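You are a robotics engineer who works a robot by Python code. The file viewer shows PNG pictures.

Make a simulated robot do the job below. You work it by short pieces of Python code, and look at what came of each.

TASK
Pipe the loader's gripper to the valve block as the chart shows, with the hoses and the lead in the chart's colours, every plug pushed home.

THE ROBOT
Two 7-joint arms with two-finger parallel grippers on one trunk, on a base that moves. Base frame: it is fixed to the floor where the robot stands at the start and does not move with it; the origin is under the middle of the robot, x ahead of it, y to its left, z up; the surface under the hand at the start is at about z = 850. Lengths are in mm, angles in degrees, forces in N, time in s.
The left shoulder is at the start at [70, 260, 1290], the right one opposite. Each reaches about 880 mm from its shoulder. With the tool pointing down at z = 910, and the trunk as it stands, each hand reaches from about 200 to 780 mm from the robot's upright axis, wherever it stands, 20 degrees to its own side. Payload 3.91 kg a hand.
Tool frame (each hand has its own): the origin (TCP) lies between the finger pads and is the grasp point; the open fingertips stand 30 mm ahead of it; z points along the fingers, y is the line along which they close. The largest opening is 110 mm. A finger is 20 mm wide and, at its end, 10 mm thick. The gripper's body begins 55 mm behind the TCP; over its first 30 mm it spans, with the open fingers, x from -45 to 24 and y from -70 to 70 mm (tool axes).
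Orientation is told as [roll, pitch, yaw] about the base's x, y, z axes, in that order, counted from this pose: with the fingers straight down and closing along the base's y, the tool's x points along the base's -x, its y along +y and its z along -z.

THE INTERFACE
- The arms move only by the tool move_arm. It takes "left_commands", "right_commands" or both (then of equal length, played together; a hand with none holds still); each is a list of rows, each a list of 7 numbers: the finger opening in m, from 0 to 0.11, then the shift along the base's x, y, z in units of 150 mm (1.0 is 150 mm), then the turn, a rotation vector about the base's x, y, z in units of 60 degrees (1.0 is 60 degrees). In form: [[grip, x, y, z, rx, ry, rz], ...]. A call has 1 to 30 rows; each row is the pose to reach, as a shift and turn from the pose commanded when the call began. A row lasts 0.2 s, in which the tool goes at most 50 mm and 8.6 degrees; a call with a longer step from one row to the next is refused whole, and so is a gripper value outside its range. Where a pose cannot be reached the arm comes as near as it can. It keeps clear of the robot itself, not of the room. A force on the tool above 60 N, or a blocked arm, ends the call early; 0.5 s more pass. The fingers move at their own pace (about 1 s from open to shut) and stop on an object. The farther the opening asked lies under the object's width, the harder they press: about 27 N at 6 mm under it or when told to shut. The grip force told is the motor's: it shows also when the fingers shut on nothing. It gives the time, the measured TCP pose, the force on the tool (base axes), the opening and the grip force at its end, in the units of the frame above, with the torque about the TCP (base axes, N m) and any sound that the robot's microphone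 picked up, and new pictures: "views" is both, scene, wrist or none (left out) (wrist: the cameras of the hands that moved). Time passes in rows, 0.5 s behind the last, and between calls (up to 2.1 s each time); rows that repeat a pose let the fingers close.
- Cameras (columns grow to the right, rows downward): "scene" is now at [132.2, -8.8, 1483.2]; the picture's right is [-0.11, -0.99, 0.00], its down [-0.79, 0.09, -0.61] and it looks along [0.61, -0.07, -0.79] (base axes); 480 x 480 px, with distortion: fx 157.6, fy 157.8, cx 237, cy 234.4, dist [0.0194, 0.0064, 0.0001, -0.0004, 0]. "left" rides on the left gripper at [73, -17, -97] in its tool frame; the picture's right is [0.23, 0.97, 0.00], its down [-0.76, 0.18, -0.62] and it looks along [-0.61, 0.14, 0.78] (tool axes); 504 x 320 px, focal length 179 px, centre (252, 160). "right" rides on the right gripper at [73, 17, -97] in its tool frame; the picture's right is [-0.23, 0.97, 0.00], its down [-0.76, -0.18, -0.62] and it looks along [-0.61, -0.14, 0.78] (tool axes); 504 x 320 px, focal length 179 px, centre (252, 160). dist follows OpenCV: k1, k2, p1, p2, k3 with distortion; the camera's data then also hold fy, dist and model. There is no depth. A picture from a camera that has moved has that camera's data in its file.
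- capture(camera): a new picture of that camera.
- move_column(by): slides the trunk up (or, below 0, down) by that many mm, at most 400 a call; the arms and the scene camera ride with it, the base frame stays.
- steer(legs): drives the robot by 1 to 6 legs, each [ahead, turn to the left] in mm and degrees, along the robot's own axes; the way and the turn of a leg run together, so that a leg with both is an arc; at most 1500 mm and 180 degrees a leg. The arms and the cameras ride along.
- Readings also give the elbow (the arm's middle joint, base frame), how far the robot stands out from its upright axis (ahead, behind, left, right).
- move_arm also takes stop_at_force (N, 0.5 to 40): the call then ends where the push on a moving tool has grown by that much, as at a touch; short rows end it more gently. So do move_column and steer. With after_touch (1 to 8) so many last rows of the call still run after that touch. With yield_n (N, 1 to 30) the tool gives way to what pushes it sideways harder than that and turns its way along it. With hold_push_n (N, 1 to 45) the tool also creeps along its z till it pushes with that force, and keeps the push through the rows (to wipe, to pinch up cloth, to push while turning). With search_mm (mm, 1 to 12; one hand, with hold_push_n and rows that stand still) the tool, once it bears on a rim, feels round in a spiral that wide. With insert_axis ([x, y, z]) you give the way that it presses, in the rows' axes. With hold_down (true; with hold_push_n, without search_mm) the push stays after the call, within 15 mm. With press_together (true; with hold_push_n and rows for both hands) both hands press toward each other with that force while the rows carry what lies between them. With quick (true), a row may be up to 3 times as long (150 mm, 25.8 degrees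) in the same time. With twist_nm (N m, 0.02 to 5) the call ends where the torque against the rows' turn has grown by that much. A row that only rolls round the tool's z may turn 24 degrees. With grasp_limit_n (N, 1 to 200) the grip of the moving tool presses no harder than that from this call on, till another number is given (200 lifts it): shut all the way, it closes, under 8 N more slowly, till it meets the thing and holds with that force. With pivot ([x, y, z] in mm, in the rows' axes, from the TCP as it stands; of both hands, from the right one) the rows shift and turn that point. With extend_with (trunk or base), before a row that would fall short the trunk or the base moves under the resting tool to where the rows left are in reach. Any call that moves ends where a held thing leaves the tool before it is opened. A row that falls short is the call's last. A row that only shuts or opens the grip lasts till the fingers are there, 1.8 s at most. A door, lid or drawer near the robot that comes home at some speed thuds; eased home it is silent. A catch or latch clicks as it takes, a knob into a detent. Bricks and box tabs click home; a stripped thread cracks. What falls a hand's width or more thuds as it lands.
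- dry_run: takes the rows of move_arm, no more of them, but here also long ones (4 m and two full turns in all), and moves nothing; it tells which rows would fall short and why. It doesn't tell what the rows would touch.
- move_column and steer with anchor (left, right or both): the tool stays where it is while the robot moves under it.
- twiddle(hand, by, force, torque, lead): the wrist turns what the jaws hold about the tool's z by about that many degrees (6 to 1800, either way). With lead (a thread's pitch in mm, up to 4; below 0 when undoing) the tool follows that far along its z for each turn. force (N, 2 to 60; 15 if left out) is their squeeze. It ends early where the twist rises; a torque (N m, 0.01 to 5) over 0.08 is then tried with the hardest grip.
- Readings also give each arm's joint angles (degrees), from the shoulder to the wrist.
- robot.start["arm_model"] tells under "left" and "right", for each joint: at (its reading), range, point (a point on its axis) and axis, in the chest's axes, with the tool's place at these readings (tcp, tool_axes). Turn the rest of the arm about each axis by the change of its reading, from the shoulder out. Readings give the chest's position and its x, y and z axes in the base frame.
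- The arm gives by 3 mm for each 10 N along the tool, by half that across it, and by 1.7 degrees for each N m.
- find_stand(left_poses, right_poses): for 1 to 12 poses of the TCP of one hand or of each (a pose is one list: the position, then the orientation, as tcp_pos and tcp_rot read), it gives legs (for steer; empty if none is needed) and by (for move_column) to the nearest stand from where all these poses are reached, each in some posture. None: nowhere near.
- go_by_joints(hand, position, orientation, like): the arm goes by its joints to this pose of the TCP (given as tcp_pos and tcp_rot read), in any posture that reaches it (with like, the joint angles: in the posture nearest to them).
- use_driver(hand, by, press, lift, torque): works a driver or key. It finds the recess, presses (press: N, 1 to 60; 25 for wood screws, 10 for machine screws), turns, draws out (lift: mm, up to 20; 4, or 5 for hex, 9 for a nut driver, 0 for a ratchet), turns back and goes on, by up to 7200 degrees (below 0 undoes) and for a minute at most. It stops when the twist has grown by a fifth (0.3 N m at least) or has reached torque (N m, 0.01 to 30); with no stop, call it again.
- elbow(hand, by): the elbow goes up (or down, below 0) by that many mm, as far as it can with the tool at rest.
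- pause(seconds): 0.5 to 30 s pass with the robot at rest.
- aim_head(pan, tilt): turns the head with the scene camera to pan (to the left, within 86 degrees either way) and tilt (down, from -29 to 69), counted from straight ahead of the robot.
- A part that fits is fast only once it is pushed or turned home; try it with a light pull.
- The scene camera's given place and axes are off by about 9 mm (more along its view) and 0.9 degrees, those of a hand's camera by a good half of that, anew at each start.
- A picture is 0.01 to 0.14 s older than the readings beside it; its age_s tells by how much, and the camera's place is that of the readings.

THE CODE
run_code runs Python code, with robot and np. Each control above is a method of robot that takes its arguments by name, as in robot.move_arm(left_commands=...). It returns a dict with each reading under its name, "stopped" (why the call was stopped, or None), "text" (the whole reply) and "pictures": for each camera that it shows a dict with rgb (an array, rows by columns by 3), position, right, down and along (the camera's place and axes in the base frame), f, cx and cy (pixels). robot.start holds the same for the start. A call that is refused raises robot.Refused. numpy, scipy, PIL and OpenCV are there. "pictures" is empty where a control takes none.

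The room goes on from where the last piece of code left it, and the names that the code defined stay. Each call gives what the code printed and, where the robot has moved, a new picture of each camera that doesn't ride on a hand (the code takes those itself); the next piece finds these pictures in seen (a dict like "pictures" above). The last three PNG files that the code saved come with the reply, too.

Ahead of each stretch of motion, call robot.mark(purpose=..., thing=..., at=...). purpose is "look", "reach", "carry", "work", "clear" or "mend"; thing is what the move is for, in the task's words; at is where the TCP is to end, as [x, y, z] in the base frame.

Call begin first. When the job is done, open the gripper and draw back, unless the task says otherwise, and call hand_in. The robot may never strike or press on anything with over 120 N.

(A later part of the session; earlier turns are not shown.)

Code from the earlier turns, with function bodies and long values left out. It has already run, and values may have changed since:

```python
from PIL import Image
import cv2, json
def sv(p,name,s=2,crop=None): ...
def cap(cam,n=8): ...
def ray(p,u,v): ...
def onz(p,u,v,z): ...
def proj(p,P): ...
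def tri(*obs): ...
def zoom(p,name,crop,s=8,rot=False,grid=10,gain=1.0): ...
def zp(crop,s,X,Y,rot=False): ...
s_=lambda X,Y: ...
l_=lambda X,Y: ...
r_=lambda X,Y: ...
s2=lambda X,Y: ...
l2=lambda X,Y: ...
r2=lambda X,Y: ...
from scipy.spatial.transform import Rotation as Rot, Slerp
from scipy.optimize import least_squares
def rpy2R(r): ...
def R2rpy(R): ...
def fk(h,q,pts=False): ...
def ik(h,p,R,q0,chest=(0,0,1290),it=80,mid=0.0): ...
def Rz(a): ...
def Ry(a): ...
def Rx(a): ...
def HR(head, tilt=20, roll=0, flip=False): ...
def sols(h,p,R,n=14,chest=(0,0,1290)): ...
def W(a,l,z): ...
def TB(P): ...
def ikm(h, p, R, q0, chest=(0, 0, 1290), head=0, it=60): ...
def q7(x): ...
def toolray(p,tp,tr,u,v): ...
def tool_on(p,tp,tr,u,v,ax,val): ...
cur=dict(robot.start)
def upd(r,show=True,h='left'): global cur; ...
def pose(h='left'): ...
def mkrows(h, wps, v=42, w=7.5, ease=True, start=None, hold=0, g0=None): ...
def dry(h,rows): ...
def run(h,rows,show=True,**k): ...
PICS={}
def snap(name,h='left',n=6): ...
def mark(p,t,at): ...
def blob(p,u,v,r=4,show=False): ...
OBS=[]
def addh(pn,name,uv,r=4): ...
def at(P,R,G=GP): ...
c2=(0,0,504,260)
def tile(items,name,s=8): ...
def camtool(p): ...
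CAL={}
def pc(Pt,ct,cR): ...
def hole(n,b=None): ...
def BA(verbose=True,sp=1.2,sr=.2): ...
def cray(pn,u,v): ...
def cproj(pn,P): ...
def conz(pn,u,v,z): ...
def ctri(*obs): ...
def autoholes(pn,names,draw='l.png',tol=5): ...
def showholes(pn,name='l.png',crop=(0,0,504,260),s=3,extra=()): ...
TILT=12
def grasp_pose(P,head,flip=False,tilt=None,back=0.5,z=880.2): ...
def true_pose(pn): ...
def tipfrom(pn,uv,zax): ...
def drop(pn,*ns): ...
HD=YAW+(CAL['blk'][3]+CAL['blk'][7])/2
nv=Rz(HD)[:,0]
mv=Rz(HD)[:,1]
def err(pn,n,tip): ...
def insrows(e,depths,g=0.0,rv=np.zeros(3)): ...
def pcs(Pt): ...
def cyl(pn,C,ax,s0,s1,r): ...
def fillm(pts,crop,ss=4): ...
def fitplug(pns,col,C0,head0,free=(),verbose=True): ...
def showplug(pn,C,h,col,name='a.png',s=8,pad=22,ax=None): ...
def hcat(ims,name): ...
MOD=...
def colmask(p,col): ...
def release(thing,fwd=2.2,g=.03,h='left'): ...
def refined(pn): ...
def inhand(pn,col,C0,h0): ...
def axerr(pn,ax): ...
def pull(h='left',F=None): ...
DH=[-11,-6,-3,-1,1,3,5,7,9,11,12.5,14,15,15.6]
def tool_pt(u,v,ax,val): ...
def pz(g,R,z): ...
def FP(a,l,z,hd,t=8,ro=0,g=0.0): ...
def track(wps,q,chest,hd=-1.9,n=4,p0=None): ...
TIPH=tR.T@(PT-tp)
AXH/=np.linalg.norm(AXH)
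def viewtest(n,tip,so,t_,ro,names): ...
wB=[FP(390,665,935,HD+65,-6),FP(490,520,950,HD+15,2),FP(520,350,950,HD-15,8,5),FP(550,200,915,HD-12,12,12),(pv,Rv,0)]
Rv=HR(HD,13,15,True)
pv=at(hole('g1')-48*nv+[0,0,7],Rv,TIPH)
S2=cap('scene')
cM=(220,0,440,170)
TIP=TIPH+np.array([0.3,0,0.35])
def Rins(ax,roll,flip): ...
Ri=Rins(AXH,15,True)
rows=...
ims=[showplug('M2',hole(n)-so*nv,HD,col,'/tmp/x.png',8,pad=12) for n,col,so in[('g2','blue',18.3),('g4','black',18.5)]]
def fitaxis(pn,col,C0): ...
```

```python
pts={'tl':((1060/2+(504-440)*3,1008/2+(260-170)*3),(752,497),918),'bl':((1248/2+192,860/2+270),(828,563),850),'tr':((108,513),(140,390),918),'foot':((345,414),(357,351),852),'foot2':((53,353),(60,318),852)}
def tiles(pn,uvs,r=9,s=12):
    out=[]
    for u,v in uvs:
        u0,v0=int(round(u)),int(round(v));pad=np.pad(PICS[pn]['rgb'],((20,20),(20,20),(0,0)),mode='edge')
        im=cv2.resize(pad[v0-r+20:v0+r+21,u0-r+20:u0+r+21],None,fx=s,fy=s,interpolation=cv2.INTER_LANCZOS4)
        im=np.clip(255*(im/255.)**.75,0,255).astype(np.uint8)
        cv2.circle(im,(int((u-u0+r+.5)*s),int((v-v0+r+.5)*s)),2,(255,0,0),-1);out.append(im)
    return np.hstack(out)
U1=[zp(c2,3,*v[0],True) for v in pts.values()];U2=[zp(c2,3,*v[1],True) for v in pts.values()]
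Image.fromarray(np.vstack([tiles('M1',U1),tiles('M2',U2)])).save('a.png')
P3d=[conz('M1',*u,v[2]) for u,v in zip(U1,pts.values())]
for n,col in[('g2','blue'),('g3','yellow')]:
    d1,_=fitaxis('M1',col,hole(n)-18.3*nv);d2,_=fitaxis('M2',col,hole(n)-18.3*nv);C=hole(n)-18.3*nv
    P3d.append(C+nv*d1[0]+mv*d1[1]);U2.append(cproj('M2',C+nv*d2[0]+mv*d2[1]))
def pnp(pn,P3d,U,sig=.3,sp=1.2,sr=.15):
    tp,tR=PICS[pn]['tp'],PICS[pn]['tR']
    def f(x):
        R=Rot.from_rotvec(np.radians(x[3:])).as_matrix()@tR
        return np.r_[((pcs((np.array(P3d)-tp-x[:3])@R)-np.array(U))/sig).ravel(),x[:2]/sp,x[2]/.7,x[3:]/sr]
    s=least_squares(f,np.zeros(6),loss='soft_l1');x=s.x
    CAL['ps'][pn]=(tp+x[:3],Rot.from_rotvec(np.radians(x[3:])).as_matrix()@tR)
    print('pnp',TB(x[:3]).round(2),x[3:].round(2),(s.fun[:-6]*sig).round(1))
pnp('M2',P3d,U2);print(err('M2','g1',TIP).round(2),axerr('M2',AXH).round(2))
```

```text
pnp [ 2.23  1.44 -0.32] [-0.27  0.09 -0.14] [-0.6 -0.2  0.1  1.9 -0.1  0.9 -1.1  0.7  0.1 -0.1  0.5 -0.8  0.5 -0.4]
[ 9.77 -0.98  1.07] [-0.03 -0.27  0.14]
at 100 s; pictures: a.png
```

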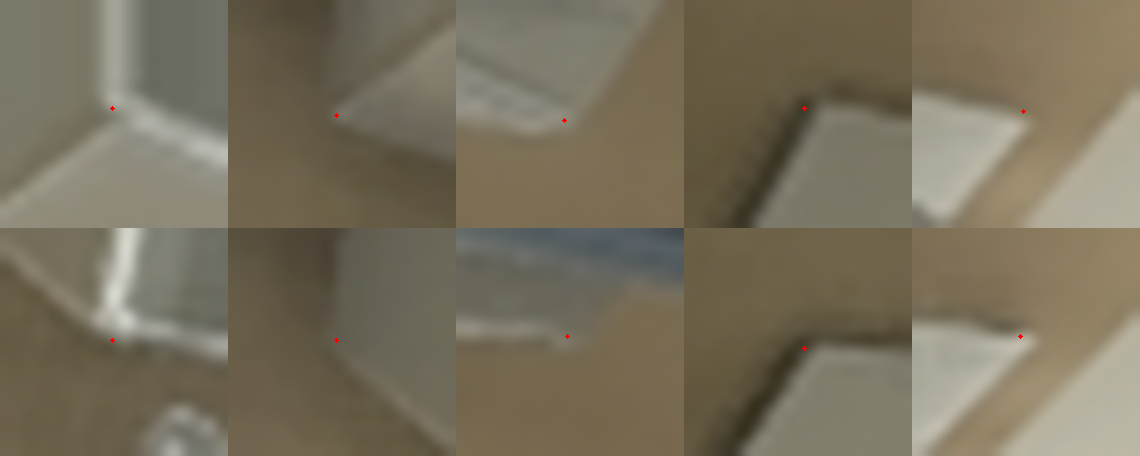

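```python
e=np.array([9.7,-.8,.7])
mark('work','second black hose',at(hole('g1')+8*nv,Ri,TIP))
r=run('left',insrows(e,[-7,-4,-2,0,1.5,3,5,7,9,11,12.5,14,15,15.6]),stop_at_force=20)
snap('M3');print('by readings',err('M3','g1',TIP).round(2))
if r.get('heard')=='snap': f=pull()
showholes('M3')
```

```text
t 103.3 stopped None | tcp [660.7, 67.7, 906.5] TB [649.  140.9 906.5] rot [15.0, 7.3, 174.6] F [-11.1, 4.7, 2.9] open 12.1 27.2 q [82.8, 20.2, -102.8, 89.3, -57.9, -6.5, -27.4] elb [ 508.  406. 1225.] chest [103.1, -0.7, 1278.5]
{"left joints allow a turn about the tool's z of": [160.0, -210.0], 'heard': 'snap'}
by readings [-7.88  0.96 -0.58]
pull -8.2 force 3.4 None None 12.1
at 105 s; pictures: scene, l.png
```

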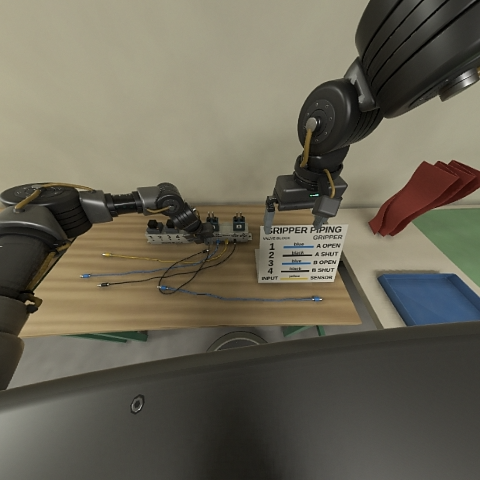

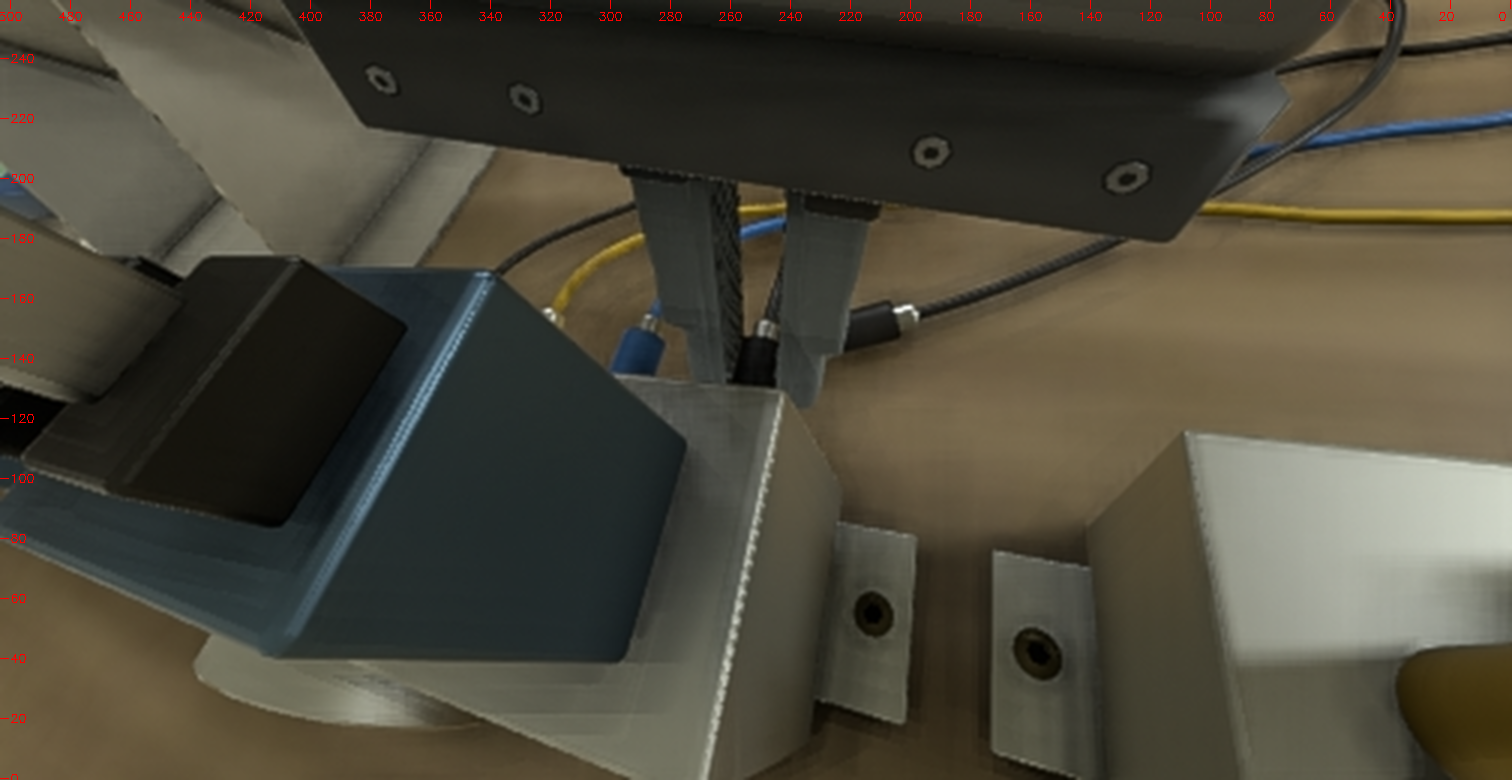

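```python
PT=conz('M1',*zp(c2,3,752,505,True),857);PF=conz('M1',*zp(c2,3,889,457,True),857)
hL=np.degrees(np.arctan2(*(PT-PF)[[1,0]]));CL=PT-Rz(hL)[:,0]*28;print(TB(PT),TB(PF),hL,TB(CL),TB(conz('M3',*zp(c2,3,917,316,True),857)))
release('second black hose',fwd=f*.35,g=.026)
p0,R0_=pose()
pg,Rg=grasp_pose(CL,hL,back=2.5,z=880.8)
mark('reach','second black hose',pg)
Rm=HR(HD+60,0,0,True)
rows=mkrows('left',[(p0-nv*8+R0_@[0,0,-24],R0_,.026),(W(622,160,942),Rm,.026),(pg+[0,0,48],Rg,.026)],v=24,w=7.5)
d=dry('left',rows)
if 'every row' in d['text']:
    r=run('left',rows)
    snap('N1');autoholes('N1',['g5']);showholes('N1',extra=[cproj('N1',CL)])
```

```text
[633.11073456 130.4569451  857.        ] [613.0854027  168.76767731 857.        ] -68.80356477439128 [620.13998944 155.27145237 857.        ] [620.31764844 172.90320414 857.        ]
20 rows: every row is in reach
t 110.1 stopped None | tcp [632.2, 92.7, 928.3] TB [617.9 162.6 928.3] rot [-0.3, -12.3, -68.9] F [-0.2, 0.0, -0.2] open 26.2 0.1 q [86.1, 22.7, -101.9, 98.5, -65.0, -6.9, 97.1] elb [ 504.  422. 1244.] chest [105.9, -3.0, 1274.6]
{"left joints allow a turn about the tool's z of": [280.0, -80.0]}
N1 g5 pred [205.9 202.7] seen [199.25 208.64] area 8.7 r 4
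at 110 s; pictures: scene, l.png
```

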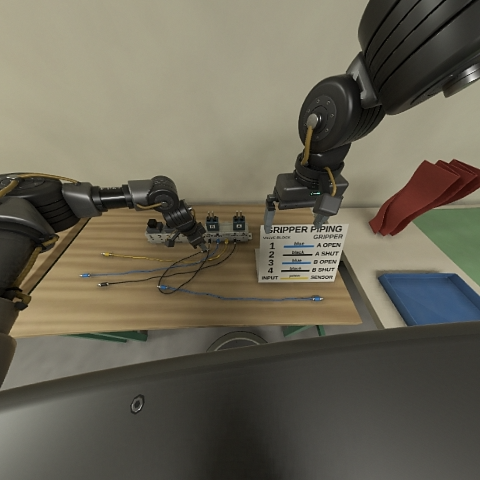

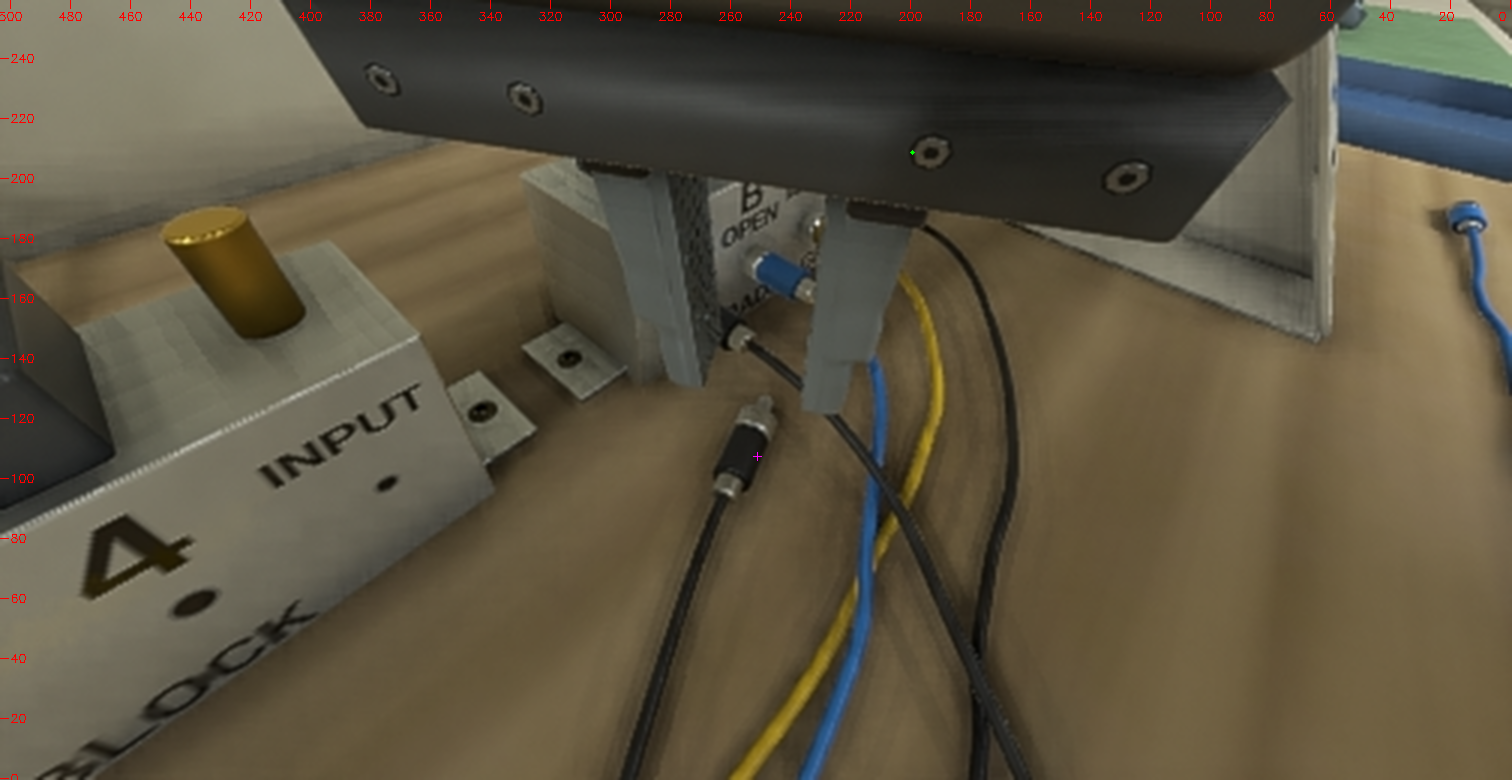

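```python
drop('N1','g5');autoholes('N1',['I','4']);BA(False)
MOD['black'].update(r=6.2)
PT=conz('N1',*zp(c2,3,766,401,True),857);PF=conz('N1',*zp(c2,3,725,496,True),857)
hL=np.degrees(np.arctan2(*(PT-PF)[[1,0]]));print(TB(PT),TB(PF),hL,np.linalg.norm(PT-PF))
CL=PF+Rz(hL)[:,0]*15.6;C,h,m=fitplug(['N1'],'black',CL,hL);print(TB(CL))
for XY,z in[((770,362),877),((800,386),873),((840,425),868)]: print('hose',TB(conz('N1',*zp(c2,3,*XY,True),z)).round())
pg,Rg=grasp_pose(CL,hL,back=2.3,z=880.7)
for q in[(-10,-12,28),(-10,-22,28),(-10,-22,10),(-10,12,28),(-10,22,28),(-10,22,5)]: print(q,TB(pg+Rg@np.array(q)).round())
r=run('left',mkrows('left',[(pg+[0,0,22],Rg,.024),(pg+[0,0,7],Rg,.024),(pg,Rg,.024)],v=9,w=3,start=true_pose('N1'),hold=2))
snap('N2');autoholes('N2',['I']);BA(False)
CS,AX,TIP=inhand('N2','black',CL,hL)
showholes('N2');zoom(PICS['N2'],'a.png',(215,100,285,185),8,rot=True)
```

```text
N1 I pred [374.5  98.7] seen [374.46  98.21] area 16.7 r 5
N1 4 pred [439.1  58.8] seen [438.52  58.34] area 64.2 r 8
[633.17649671 134.7437714  857.        ] [618.47179541 172.71977254 857.        ] -75.23308020840024 40.72351780908825
black [624.5 159.3 856.8] head -71.7 {'L': 19.5, 'r': 6.2, 'tip': 26.8, 'z': 856.8} cost 0.151
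[624.10474051 158.17226659 857.        ]
hose [633. 134. 877.]
hose [621. 133. 873.]
hose [603. 133. 868.]
(-10, -12, 28) [616. 146. 855.]
(-10, -22, 28) [607. 143. 855.]
(-10, -22, 10) [605. 146. 873.]
(-10, 12, 28) [638. 155. 855.]
(-10, 22, 28) [648. 158. 855.]
(-10, 22, 5) [646. 163. 878.]
t 112.2 stopped None | tcp [635.6, 93.3, 882.8] TB [621.2 163.6 882.8] rot [0.2, -12.2, -75.0] F [0.0, 0.0, 2.2] open 24.0 0.0 q [81.5, 21.8, -104.3, 92.7, -60.7, -8.3, 85.8] elb [ 502.  414. 1215.] chest [105.8, -3.0, 1274.6]
{'left_mean force': [0.29, -0.38, 0.6], 'right_mean force': [-0.03, -0.19, 0.41], "left joints allow a turn about the tool's z of": [270.0, -90.0]}
N2 I pred [404.2 124.7] seen [402.3  127.33] area 42.9 r 7
sleeve in tool [-1.37  0.   26.37] off y 1.4 head -69.6
at 113 s; pictures: scene, l.png, a.png
```

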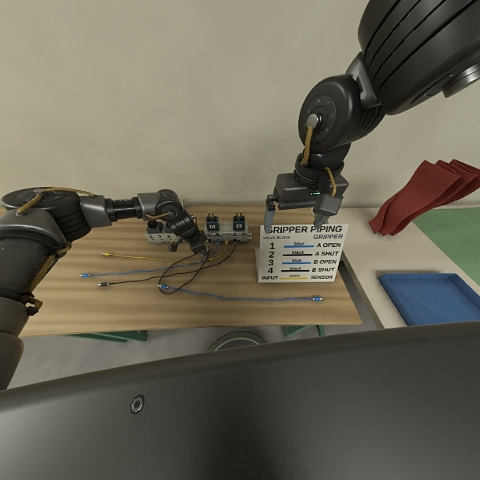

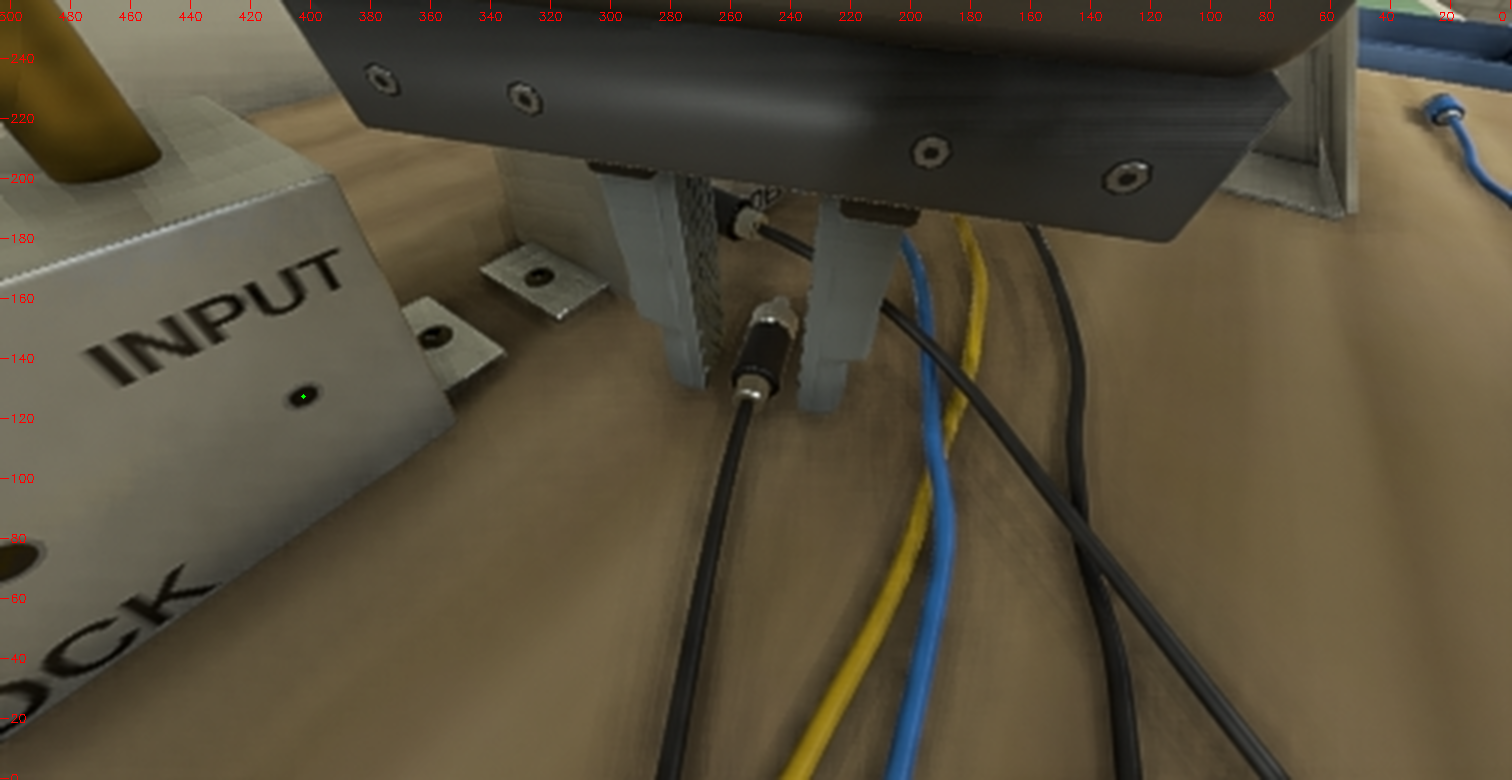

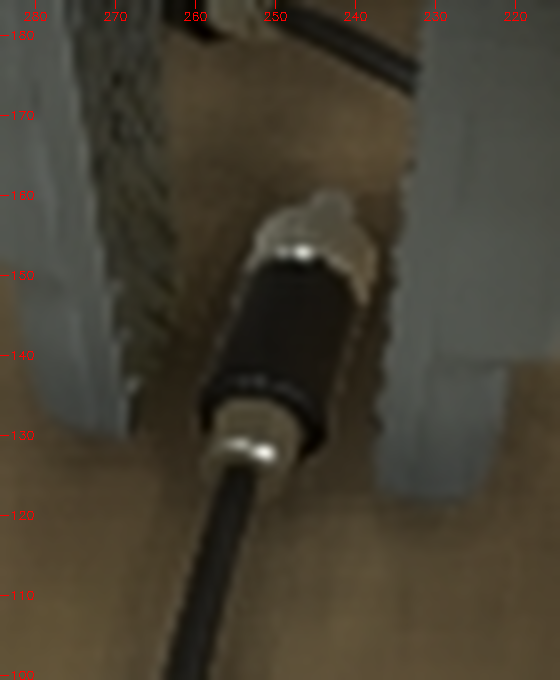

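```python
r=run('left',[[0.0,0,0,-.3/150,0,0,0]]*2)
snap('N3')
TIP=np.array([-27.8,0,31.6]);AX=np.array([-np.cos(np.radians(12.2)),0,np.sin(np.radians(12.2))])
Ri=Rins(AX,6,False);pre=at(hole('4')-15*nv,Ri,TIP)
mark('carry','second black hose',at(hole('4')+8*nv,Ri,TIP))
p0,R0_=true_pose('N2');fx=Rz(hL)[:,0]
rows=mkrows('left',[(p0-fx*14+[0,0,7],R0_,0),(at(W(612,235,886),HR(HD-35,TILT,3)),HR(HD-35,TILT,3),0),(pre,Ri,0)],v=16,w=5,start=(p0,R0_))
d=dry('left',rows)
if cur['left_opening']>10 and 'every row' in d['text']:
    r=run('left',rows)
    snap('N4');autoholes('N4',['I','2','1']);BA(False);print('err',err('N4','4',TIP).round(2),axerr('N4',AX).round(2))
    showholes('N4',extra=[cproj('N4',hole('4')),pc(TIP,CAL['ct'],CAL['cR'])])
    tile([(PICS['G4'],(225,110,275,180)),(PICS['N3'],(225,110,275,180)),(PICS['N4'],(225,110,275,180))],'a.png',10)
```

```text
t 115.5 stopped None | tcp [635.4, 93.6, 882.8] TB [621.  163.8 882.8] rot [0.2, -12.1, -75.1] F [1.3, 1.1, 2.6] open 12.1 27.3 q [81.5, 21.8, -104.3, 92.6, -60.6, -8.1, 85.5] elb [ 500.  416. 1215.] chest [105.6, -2.9, 1274.6]
{"left joints allow a turn about the tool's z of": [270.0, -90.0]}
17 rows: every row is in reach
t 119.4 stopped None | tcp [655.6, 208.7, 904.8] TB [628.3 280.5 904.8] rot [-6.3, -11.8, -6.0] F [-0.9, 0.5, -0.3] open 12.1 27.3 q [79.8, 37.0, -97.3, 99.7, -65.9, -16.8, 144.5] elb [ 451.  504. 1221.] chest [104.2, -2.1, 1277.6]
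{"left joints allow a turn about the tool's z of": [330.0, -30.0]}
N4 I pred [203.4 160.4] seen [203.64 159.85] area 8.8 r 5
N4 2 pred [314.5 189. ] seen [314.37 188.29] area 18.2 r 6
N4 1 pred [349.3 197.9] seen [349.04 197.23] area 17.1 r 6
err [15.06  1.06  0.7 ] [-0.04 -0.31  0.14]
at 119 s; pictures: scene, l.png, t.png, a.png
```

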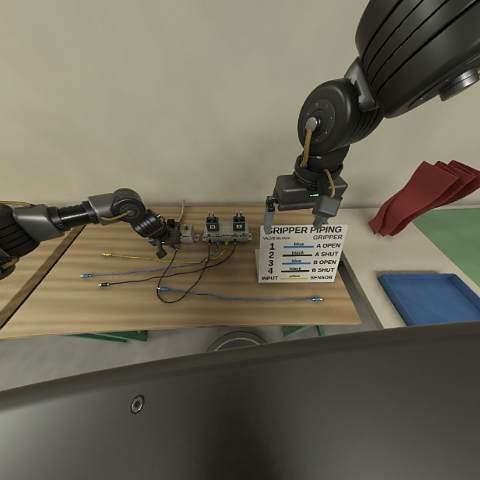

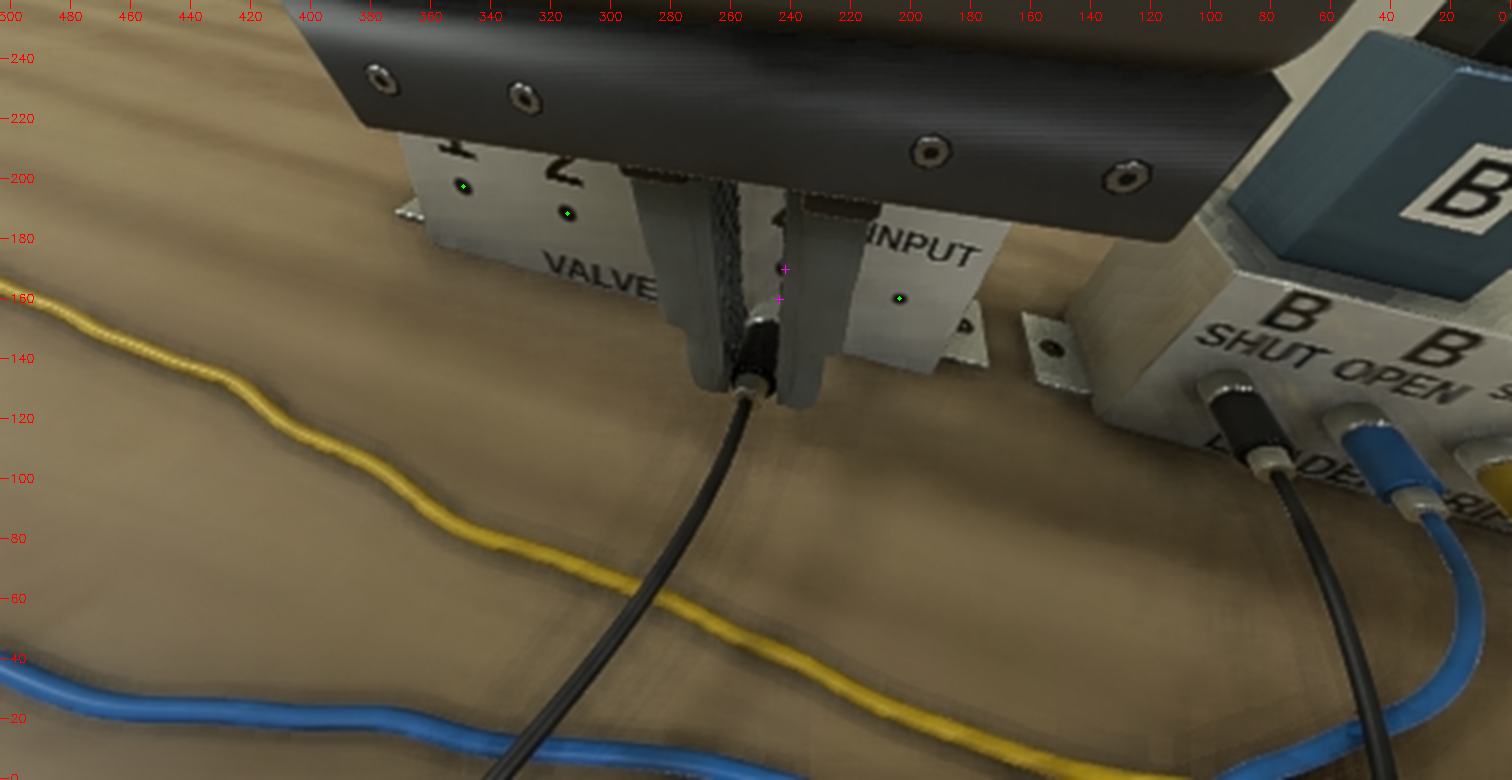

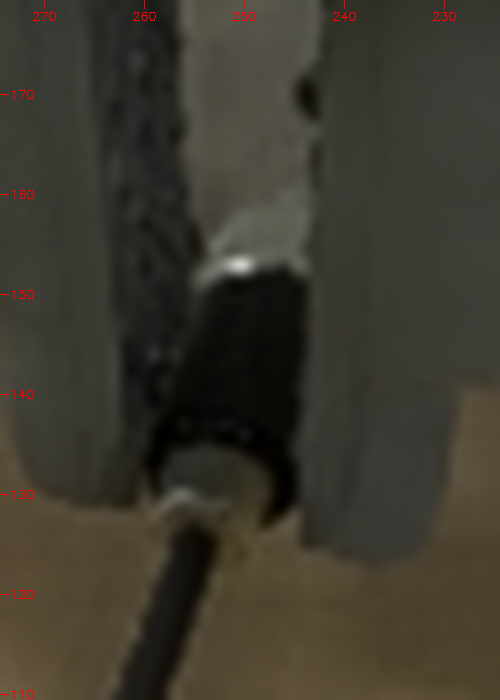

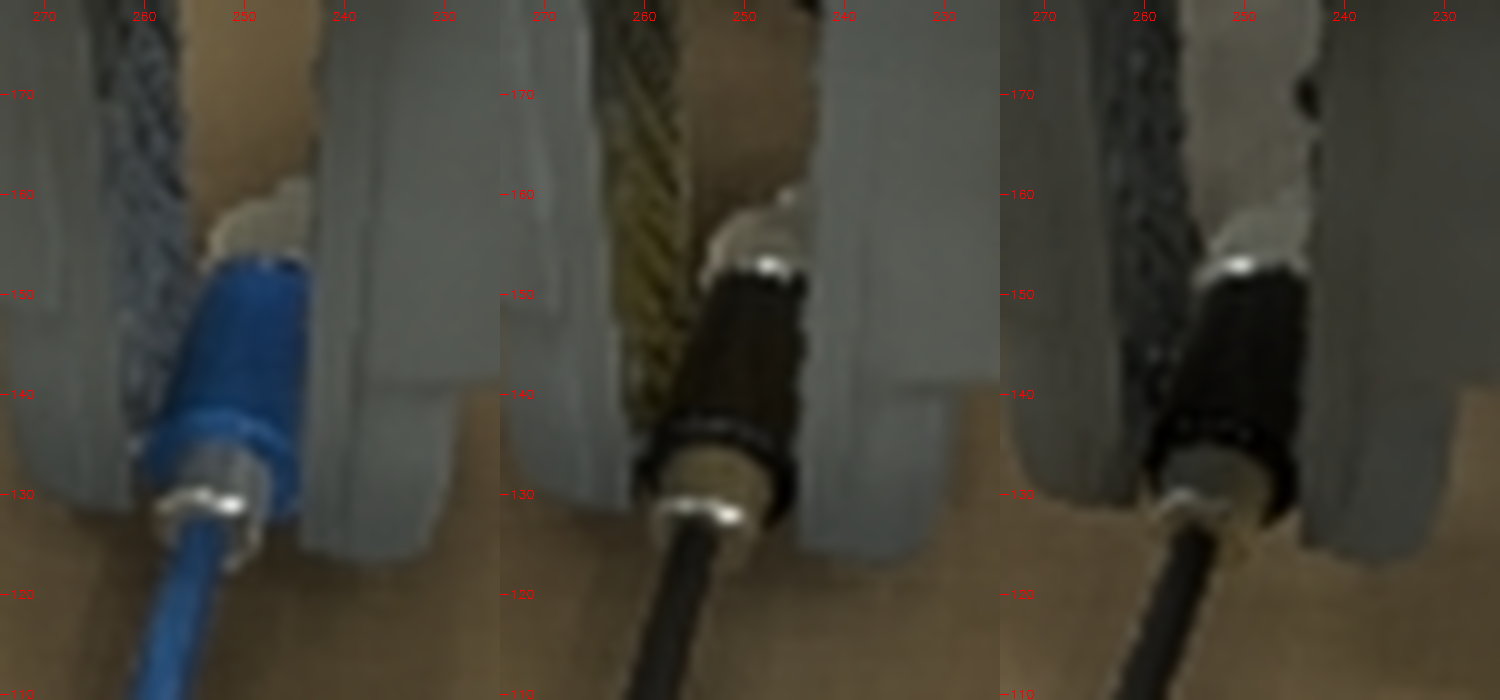

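```python
TIP=np.array([-27.1,0,31.5]);e=err('N4','4',TIP);print(e.round(2))
mark('work','second black hose',at(hole('4')+8*nv,Ri,TIP))
r=run('left',insrows(e,DH),stop_at_force=20)
snap('N5');autoholes('N5',['I','2','1']);BA(False);print('err',err('N5','4',TIP).round(2))
if r.get('heard')=='snap': f=pull()
S2=cap('scene');zoom(S2,'s.png',(60,200,340,320),5,grid=20)
ims=[]
LP={}
for col,(t1,t2) in {'yellow':((113,413),(258,339)),'blue':((172,623),(326,496)),'black':((533,427),(597,350))}.items():
    PT=conz('H6',*zp(c2,3,*t1,True),856.5);PF=conz('H6',*zp(c2,3,*t2,True),856.5);h=np.degrees(np.arctan2(*(PT-PF)[[1,0]]))
    C=PF+Rz(h)[:,0]*15.6;print(col,TB(C).round(1),round(h,1),np.linalg.norm(PT-PF).round(1));LP[col]=(C,h)
    print('  scene',proj(S2,C).round(1))
```

```text
[15.76  1.06  0.74]
t 122.4 stopped None | tcp [681.0, 206.9, 906.7] TB [653.7 281.5 906.7] rot [-6.2, -11.3, -6.2] F [-15.8, 1.3, 3.2] open 12.1 26.2 q [81.2, 34.4, -98.5, 92.7, -65.0, -12.9, 140.8] elb [ 461.  489. 1224.] chest [102.5, -2.0, 1277.5]
{"left joints allow a turn about the tool's z of": [330.0, -30.0], 'heard': 'snap'}
N5 I pred [203.1 141.3] seen [203.63 142.59] area 10.5 r 5
N5 2 pred [326.2 173.5] seen [325.9  174.47] area 21.1 r 6
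N5 1 pred [364.6 183.5] seen [363.99 184.38] area 19.4 r 6
err [-8.05  0.3  -0.09]
pull -10.4 force 2.7 None None 12.1
yellow [623.8 586.9 856.5] 75.2 47.5
  scene [104.8 253. ]
blue [528.5 626.5 856.5] 80.5 42.8
  scene [ 82.6 273.8]
black [486.1 532.2 856.5] 86.5 44.4
  scene [102.  283.1]
at 124 s; pictures: scene, s.png
```

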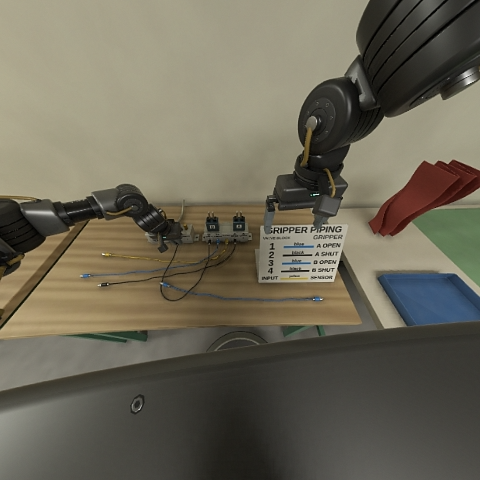

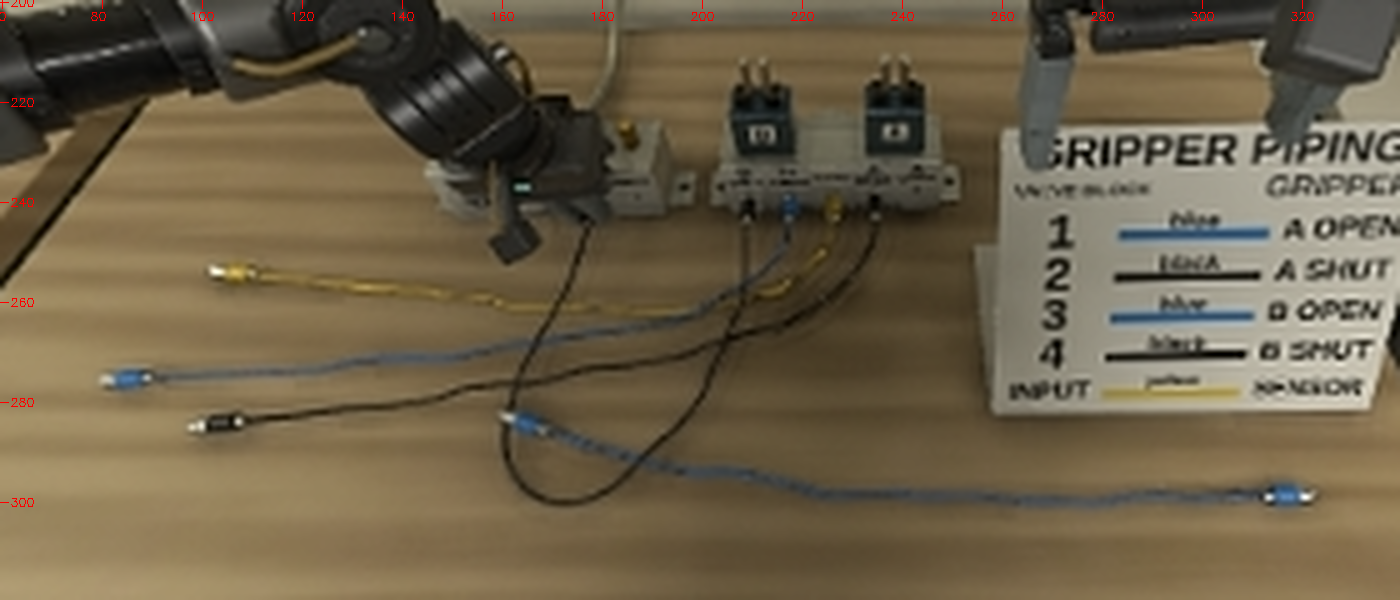

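```python
def sc(p,X,Y,z=857,crop=(60,200,340,320),s=5): 
    u,v=zp(crop,s,X,Y);return onz(p,u-1.5,v-1.1,z)
CL=sc(S2,526,424);PT=sc(S2,503,416);PF=sc(S2,548,433);hL=np.degrees(np.arctan2(*(PT-PF)[[1,0]]));print(TB(CL),hL,TB(sc(S2,1288,496)))
release('second black hose',fwd=f*.35,g=.026)
p0,R0_=pose()
pg,Rg=grasp_pose(CL,hL,True,back=1.5,z=880.8)
mark('reach','second blue hose',pg)
rows=mkrows('left',[(p0-nv*8+R0_@[0,0,-24],R0_,.026),(W(570,285,960),HR(HD-50,2,0),.028),(pg+[0,0,52],Rg,.028)],v=26,w=7.5)
d=dry('left',rows)
if 'every row' in d['text']:
    r=run('left',rows)
    snap('O1');showholes('O1',extra=[cproj('O1',CL)])
```

```text
[475.86467437 295.88764146 857.        ] 62.39712375502017 [ 403.89402358 -286.92904337  857.        ]
19 rows: every row is in reach
t 128.5 stopped None | tcp [503.6, 233.8, 931.1] TB [474.4 288.5 931.1] rot [-0.2, 11.8, -117.9] F [0.2, -0.2, -0.4] open 28.2 0.1 q [98.5, 23.8, -125.9, 130.9, -71.7, -16.8, 78.0] elb [ 498.  429. 1313.] chest [105.2, -2.3, 1278.0]
{"left joints allow a turn about the tool's z of": [250.0, -90.0]}
at 129 s; pictures: scene, l.png
```

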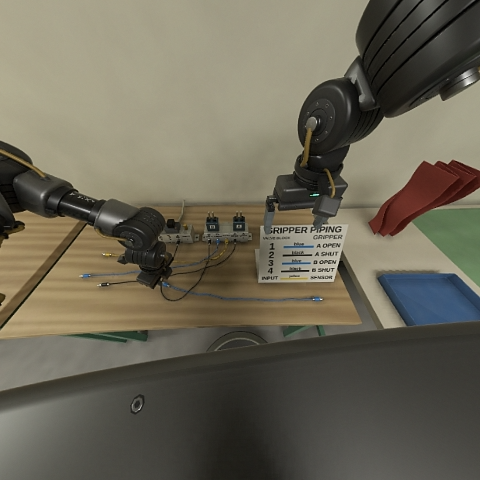

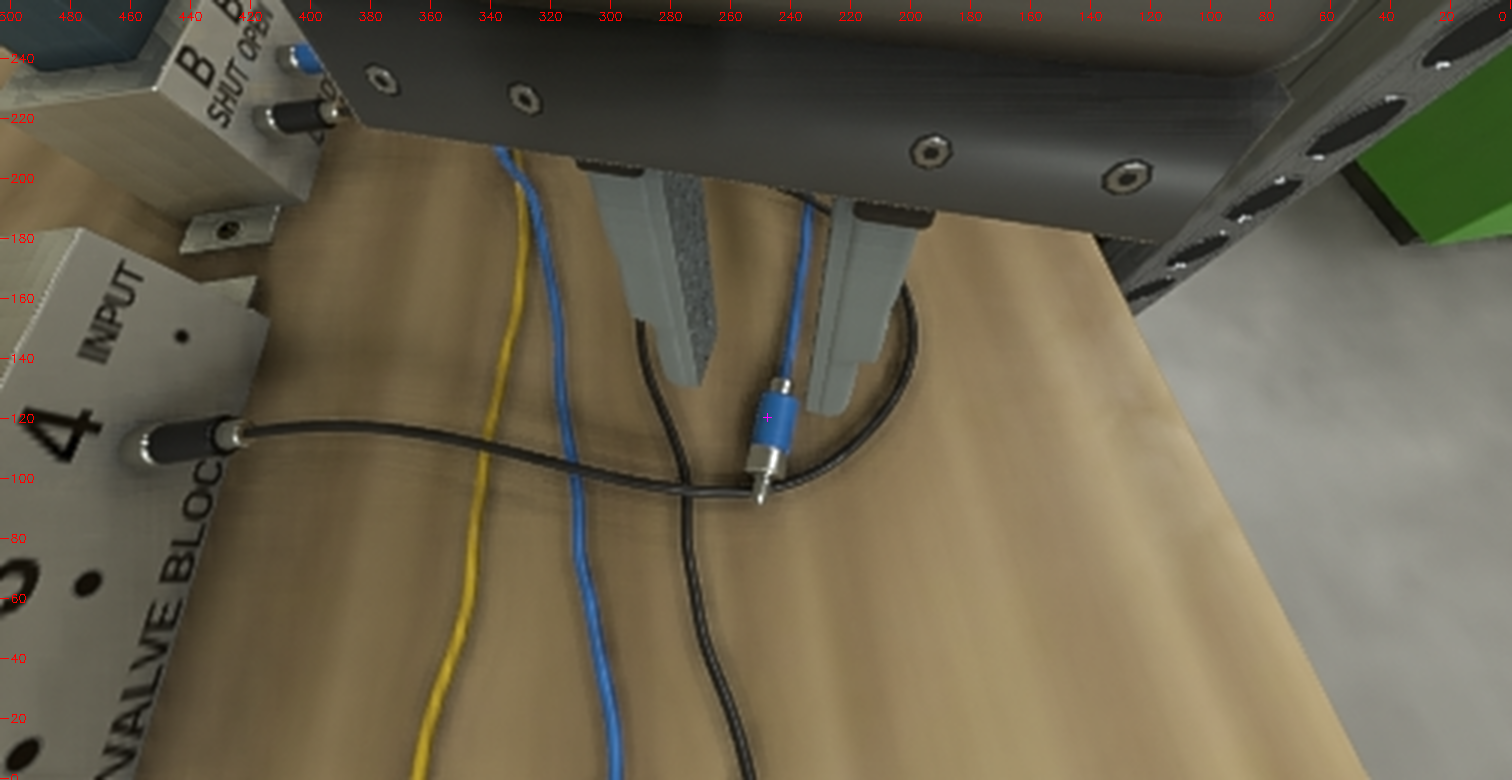

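```python
autoholes('O1',['I','3']);BA(False)
def byhand(pn,tipXY,ferXY,z=857,crop=c2,s=3):
    PT=conz(pn,*zp(crop,s,*tipXY,True),z);PF=conz(pn,*zp(crop,s,*ferXY,True),z);h=np.degrees(np.arctan2(*(PT-PF)[[1,0]]))
    print('tip',TB(PT).round(1),'ferr',TB(PF).round(1),'head',round(h,1),'len',np.linalg.norm(PT-PF).round(1));return PF+Rz(h)[:,0]*15.8,h
CL,hL=byhand('O1',(759,502),(782,381),858)
C,h,m=fitplug(['O1'],'blue',CL,hL);CL=C;hL=(h+hL)/2
pg,Rg=grasp_pose(CL,hL,True,back=1.8,z=880.8)
rows=mkrows('left',[(pg+[0,0,22],Rg,.028),(pg+[0,0,7],Rg,.028),(pg,Rg,.028)],v=10,w=3,start=true_pose('O1'),hold=2)
r=run('left',rows)
snap('O2');autoholes('O2',['I']);BA(False)
tile([(PICS['H3'],(225,90,275,160)),(PICS['O2'],(225,90,275,160))],'a.png',12);showholes('O2')
```

```text
O1 I pred [444.3 147.8] seen [442.87 147.28] area 11.6 r 5
O1 3 pred [476.2  65.4] seen [474.16  64.85] area 49.6 r 7
tip [484.1 322.9 858. ] ferr [469.4 283.1 858. ] head 63.3 len 42.4
blue [473.6 295.4 856.8] head 62.6 {'L': 19.5, 'r': 6.6, 'tip': 26.8, 'z': 856.8} cost 0.053
t 130.6 stopped None | tcp [498.8, 234.7, 881.9] TB [469.5 288.8 881.9] rot [0.1, 12.1, -116.8] F [-0.8, -0.4, 1.6] open 28.2 0.1 q [91.4, 23.0, -128.6, 125.9, -69.4, -23.5, 76.3] elb [ 501.  429. 1270.] chest [104.9, -2.4, 1278.2]
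{'left_mean force': [0.07, 0.1, 2.45], 'right_mean force': [0.46, 0.07, -0.11], "left joints allow a turn about the tool's z of": [250.0, -90.0]}
I out
at 131 s; pictures: scene, t.png, a.png, l.png
```

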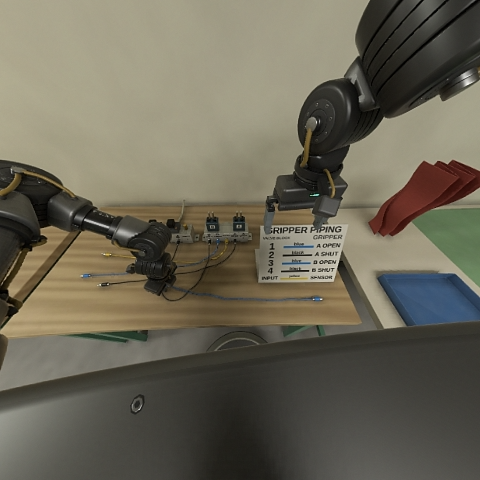

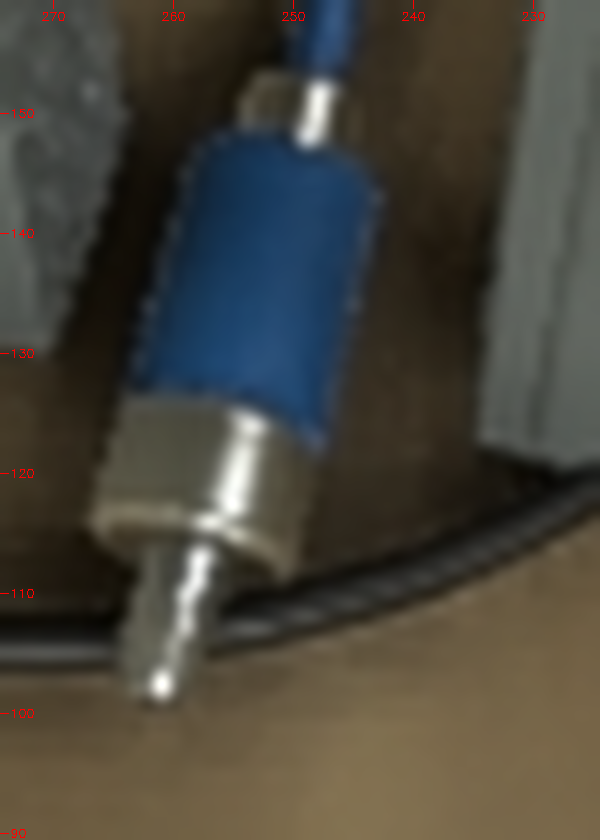

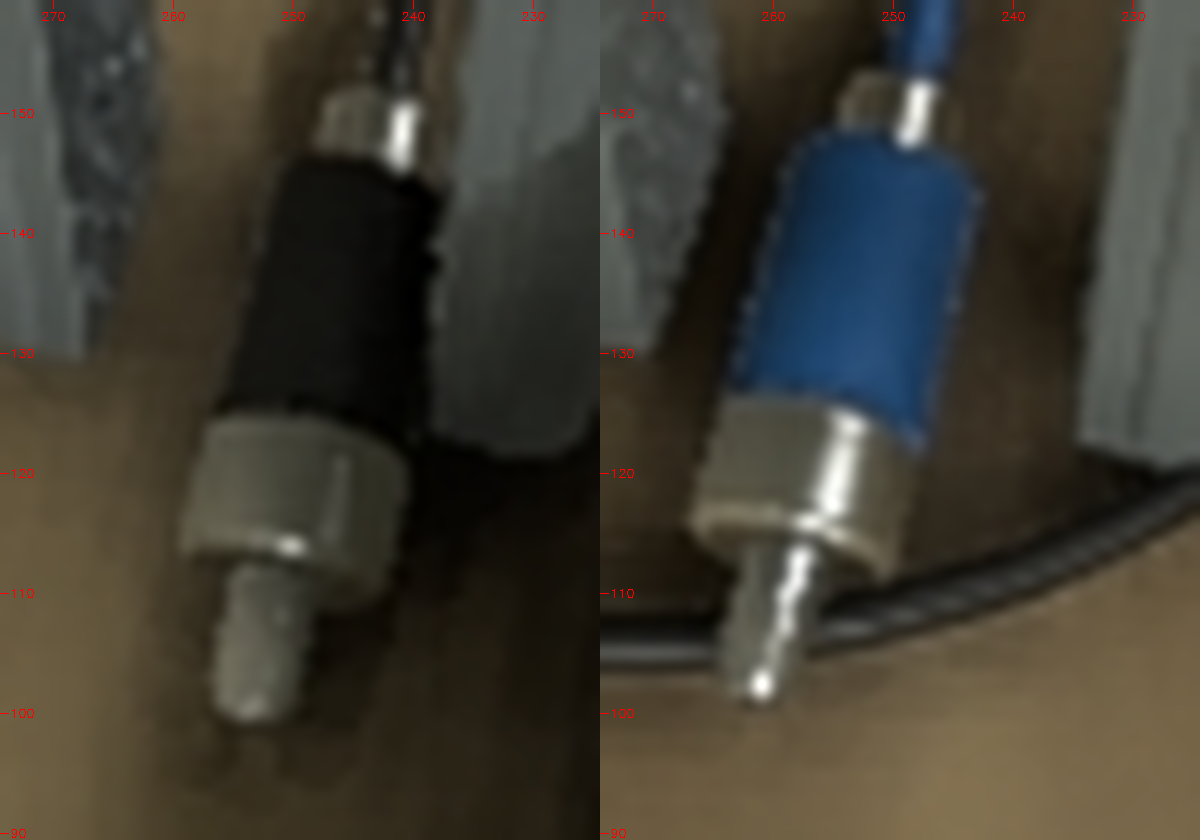

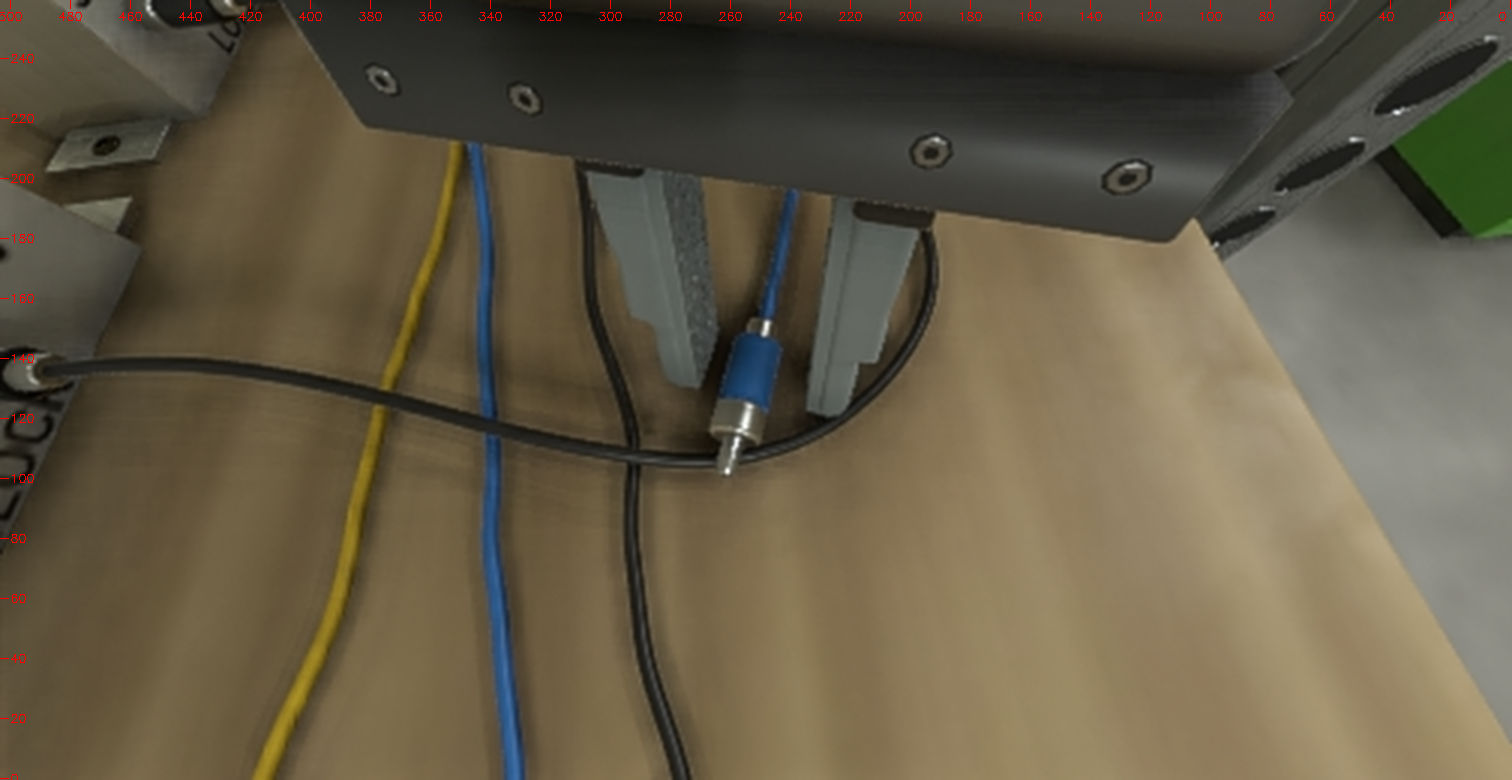

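```python
r=run('left',[[0.0,0,0,.3/150,0,0,0]]*2)
snap('O3')
def tipflip(pn,uv,depth=25.0):
    tR=PICS[pn]['tR'];d=CAL['cR']@np.array([(uv[0]-251.5)/179.1,(uv[1]-159.5)/179.1,1]);o=CAL['ct'];dn=-tR[2]
    P=o+d*(depth-o@dn)/(d@dn);ax=np.cross(tR[:,1],[0,0,1.]);ax=tR.T@ax/np.linalg.norm(ax);ax*=np.sign(ax[0]);return P,ax
TIP,AX=tipflip('O3',(259.2,100.8));print(TIP,AX)
Ri=Rins(AX,0,True);Rv=HR(HD,14,0,True);pv=at(hole('1')-46*nv+[0,0,5],Rv,TIP)
mark('carry','second blue hose',at(hole('1')+8*nv,Ri,TIP))
p0,R0_=pose()
wps=[(p0+[0,0,24],R0_,0),FP(495,420,960,HD+75,8),FP(535,505,1000,HD+55,6),FP(580,440,950,HD+18,10),(pv,Rv,0)]
rows=mkrows('left',wps,v=26,w=6);d=dry('left',rows)
if cur['left_opening']>10 and 'every row' in d['text']:
    r=run('left',rows)
    snap('O4');showholes('O4',extra=[cproj('O4',hole(n)) for n in('1','2','3','I')])
    tile([(PICS['O3'],(235,90,280,160)),(PICS['O4'],(235,90,280,160))],'a.png',10)
    S2=cap('scene');zoom(S2,'s.png',(60,200,340,320),5,grid=20)
```

```text
t 131.6 stopped None | tcp [498.9, 234.5, 881.9] TB [469.7 288.7 881.9] rot [0.1, 12.1, -116.8] F [-1.0, 0.2, 1.1] open 11.9 26.9 q [91.5, 23.0, -128.6, 125.9, -69.4, -23.5, 76.3] elb [ 501.  429. 1270.] chest [105.1, -2.5, 1278.2]
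{"left joints allow a turn about the tool's z of": [250.0, -90.0]}
[29.97014676  0.17692547 31.99343934] [9.77783171e-01 2.76347034e-17 2.09618868e-01]
23 rows: every row is in reach
t 136.6 stopped None | tcp [636.7, 329.3, 908.8] TB [596.  398.2 908.8] rot [0.1, 13.9, 172.6] F [0.8, 0.5, -0.2] open 11.9 27.0 q [94.8, 47.9, -122.7, 106.4, -52.0, -15.5, -40.7] elb [ 406.  558. 1285.] chest [105.3, -2.4, 1277.9]
{"left joints allow a turn about the tool's z of": [130.0, -220.0]}
at 137 s; pictures: scene, t.png, a.png, s.png
```

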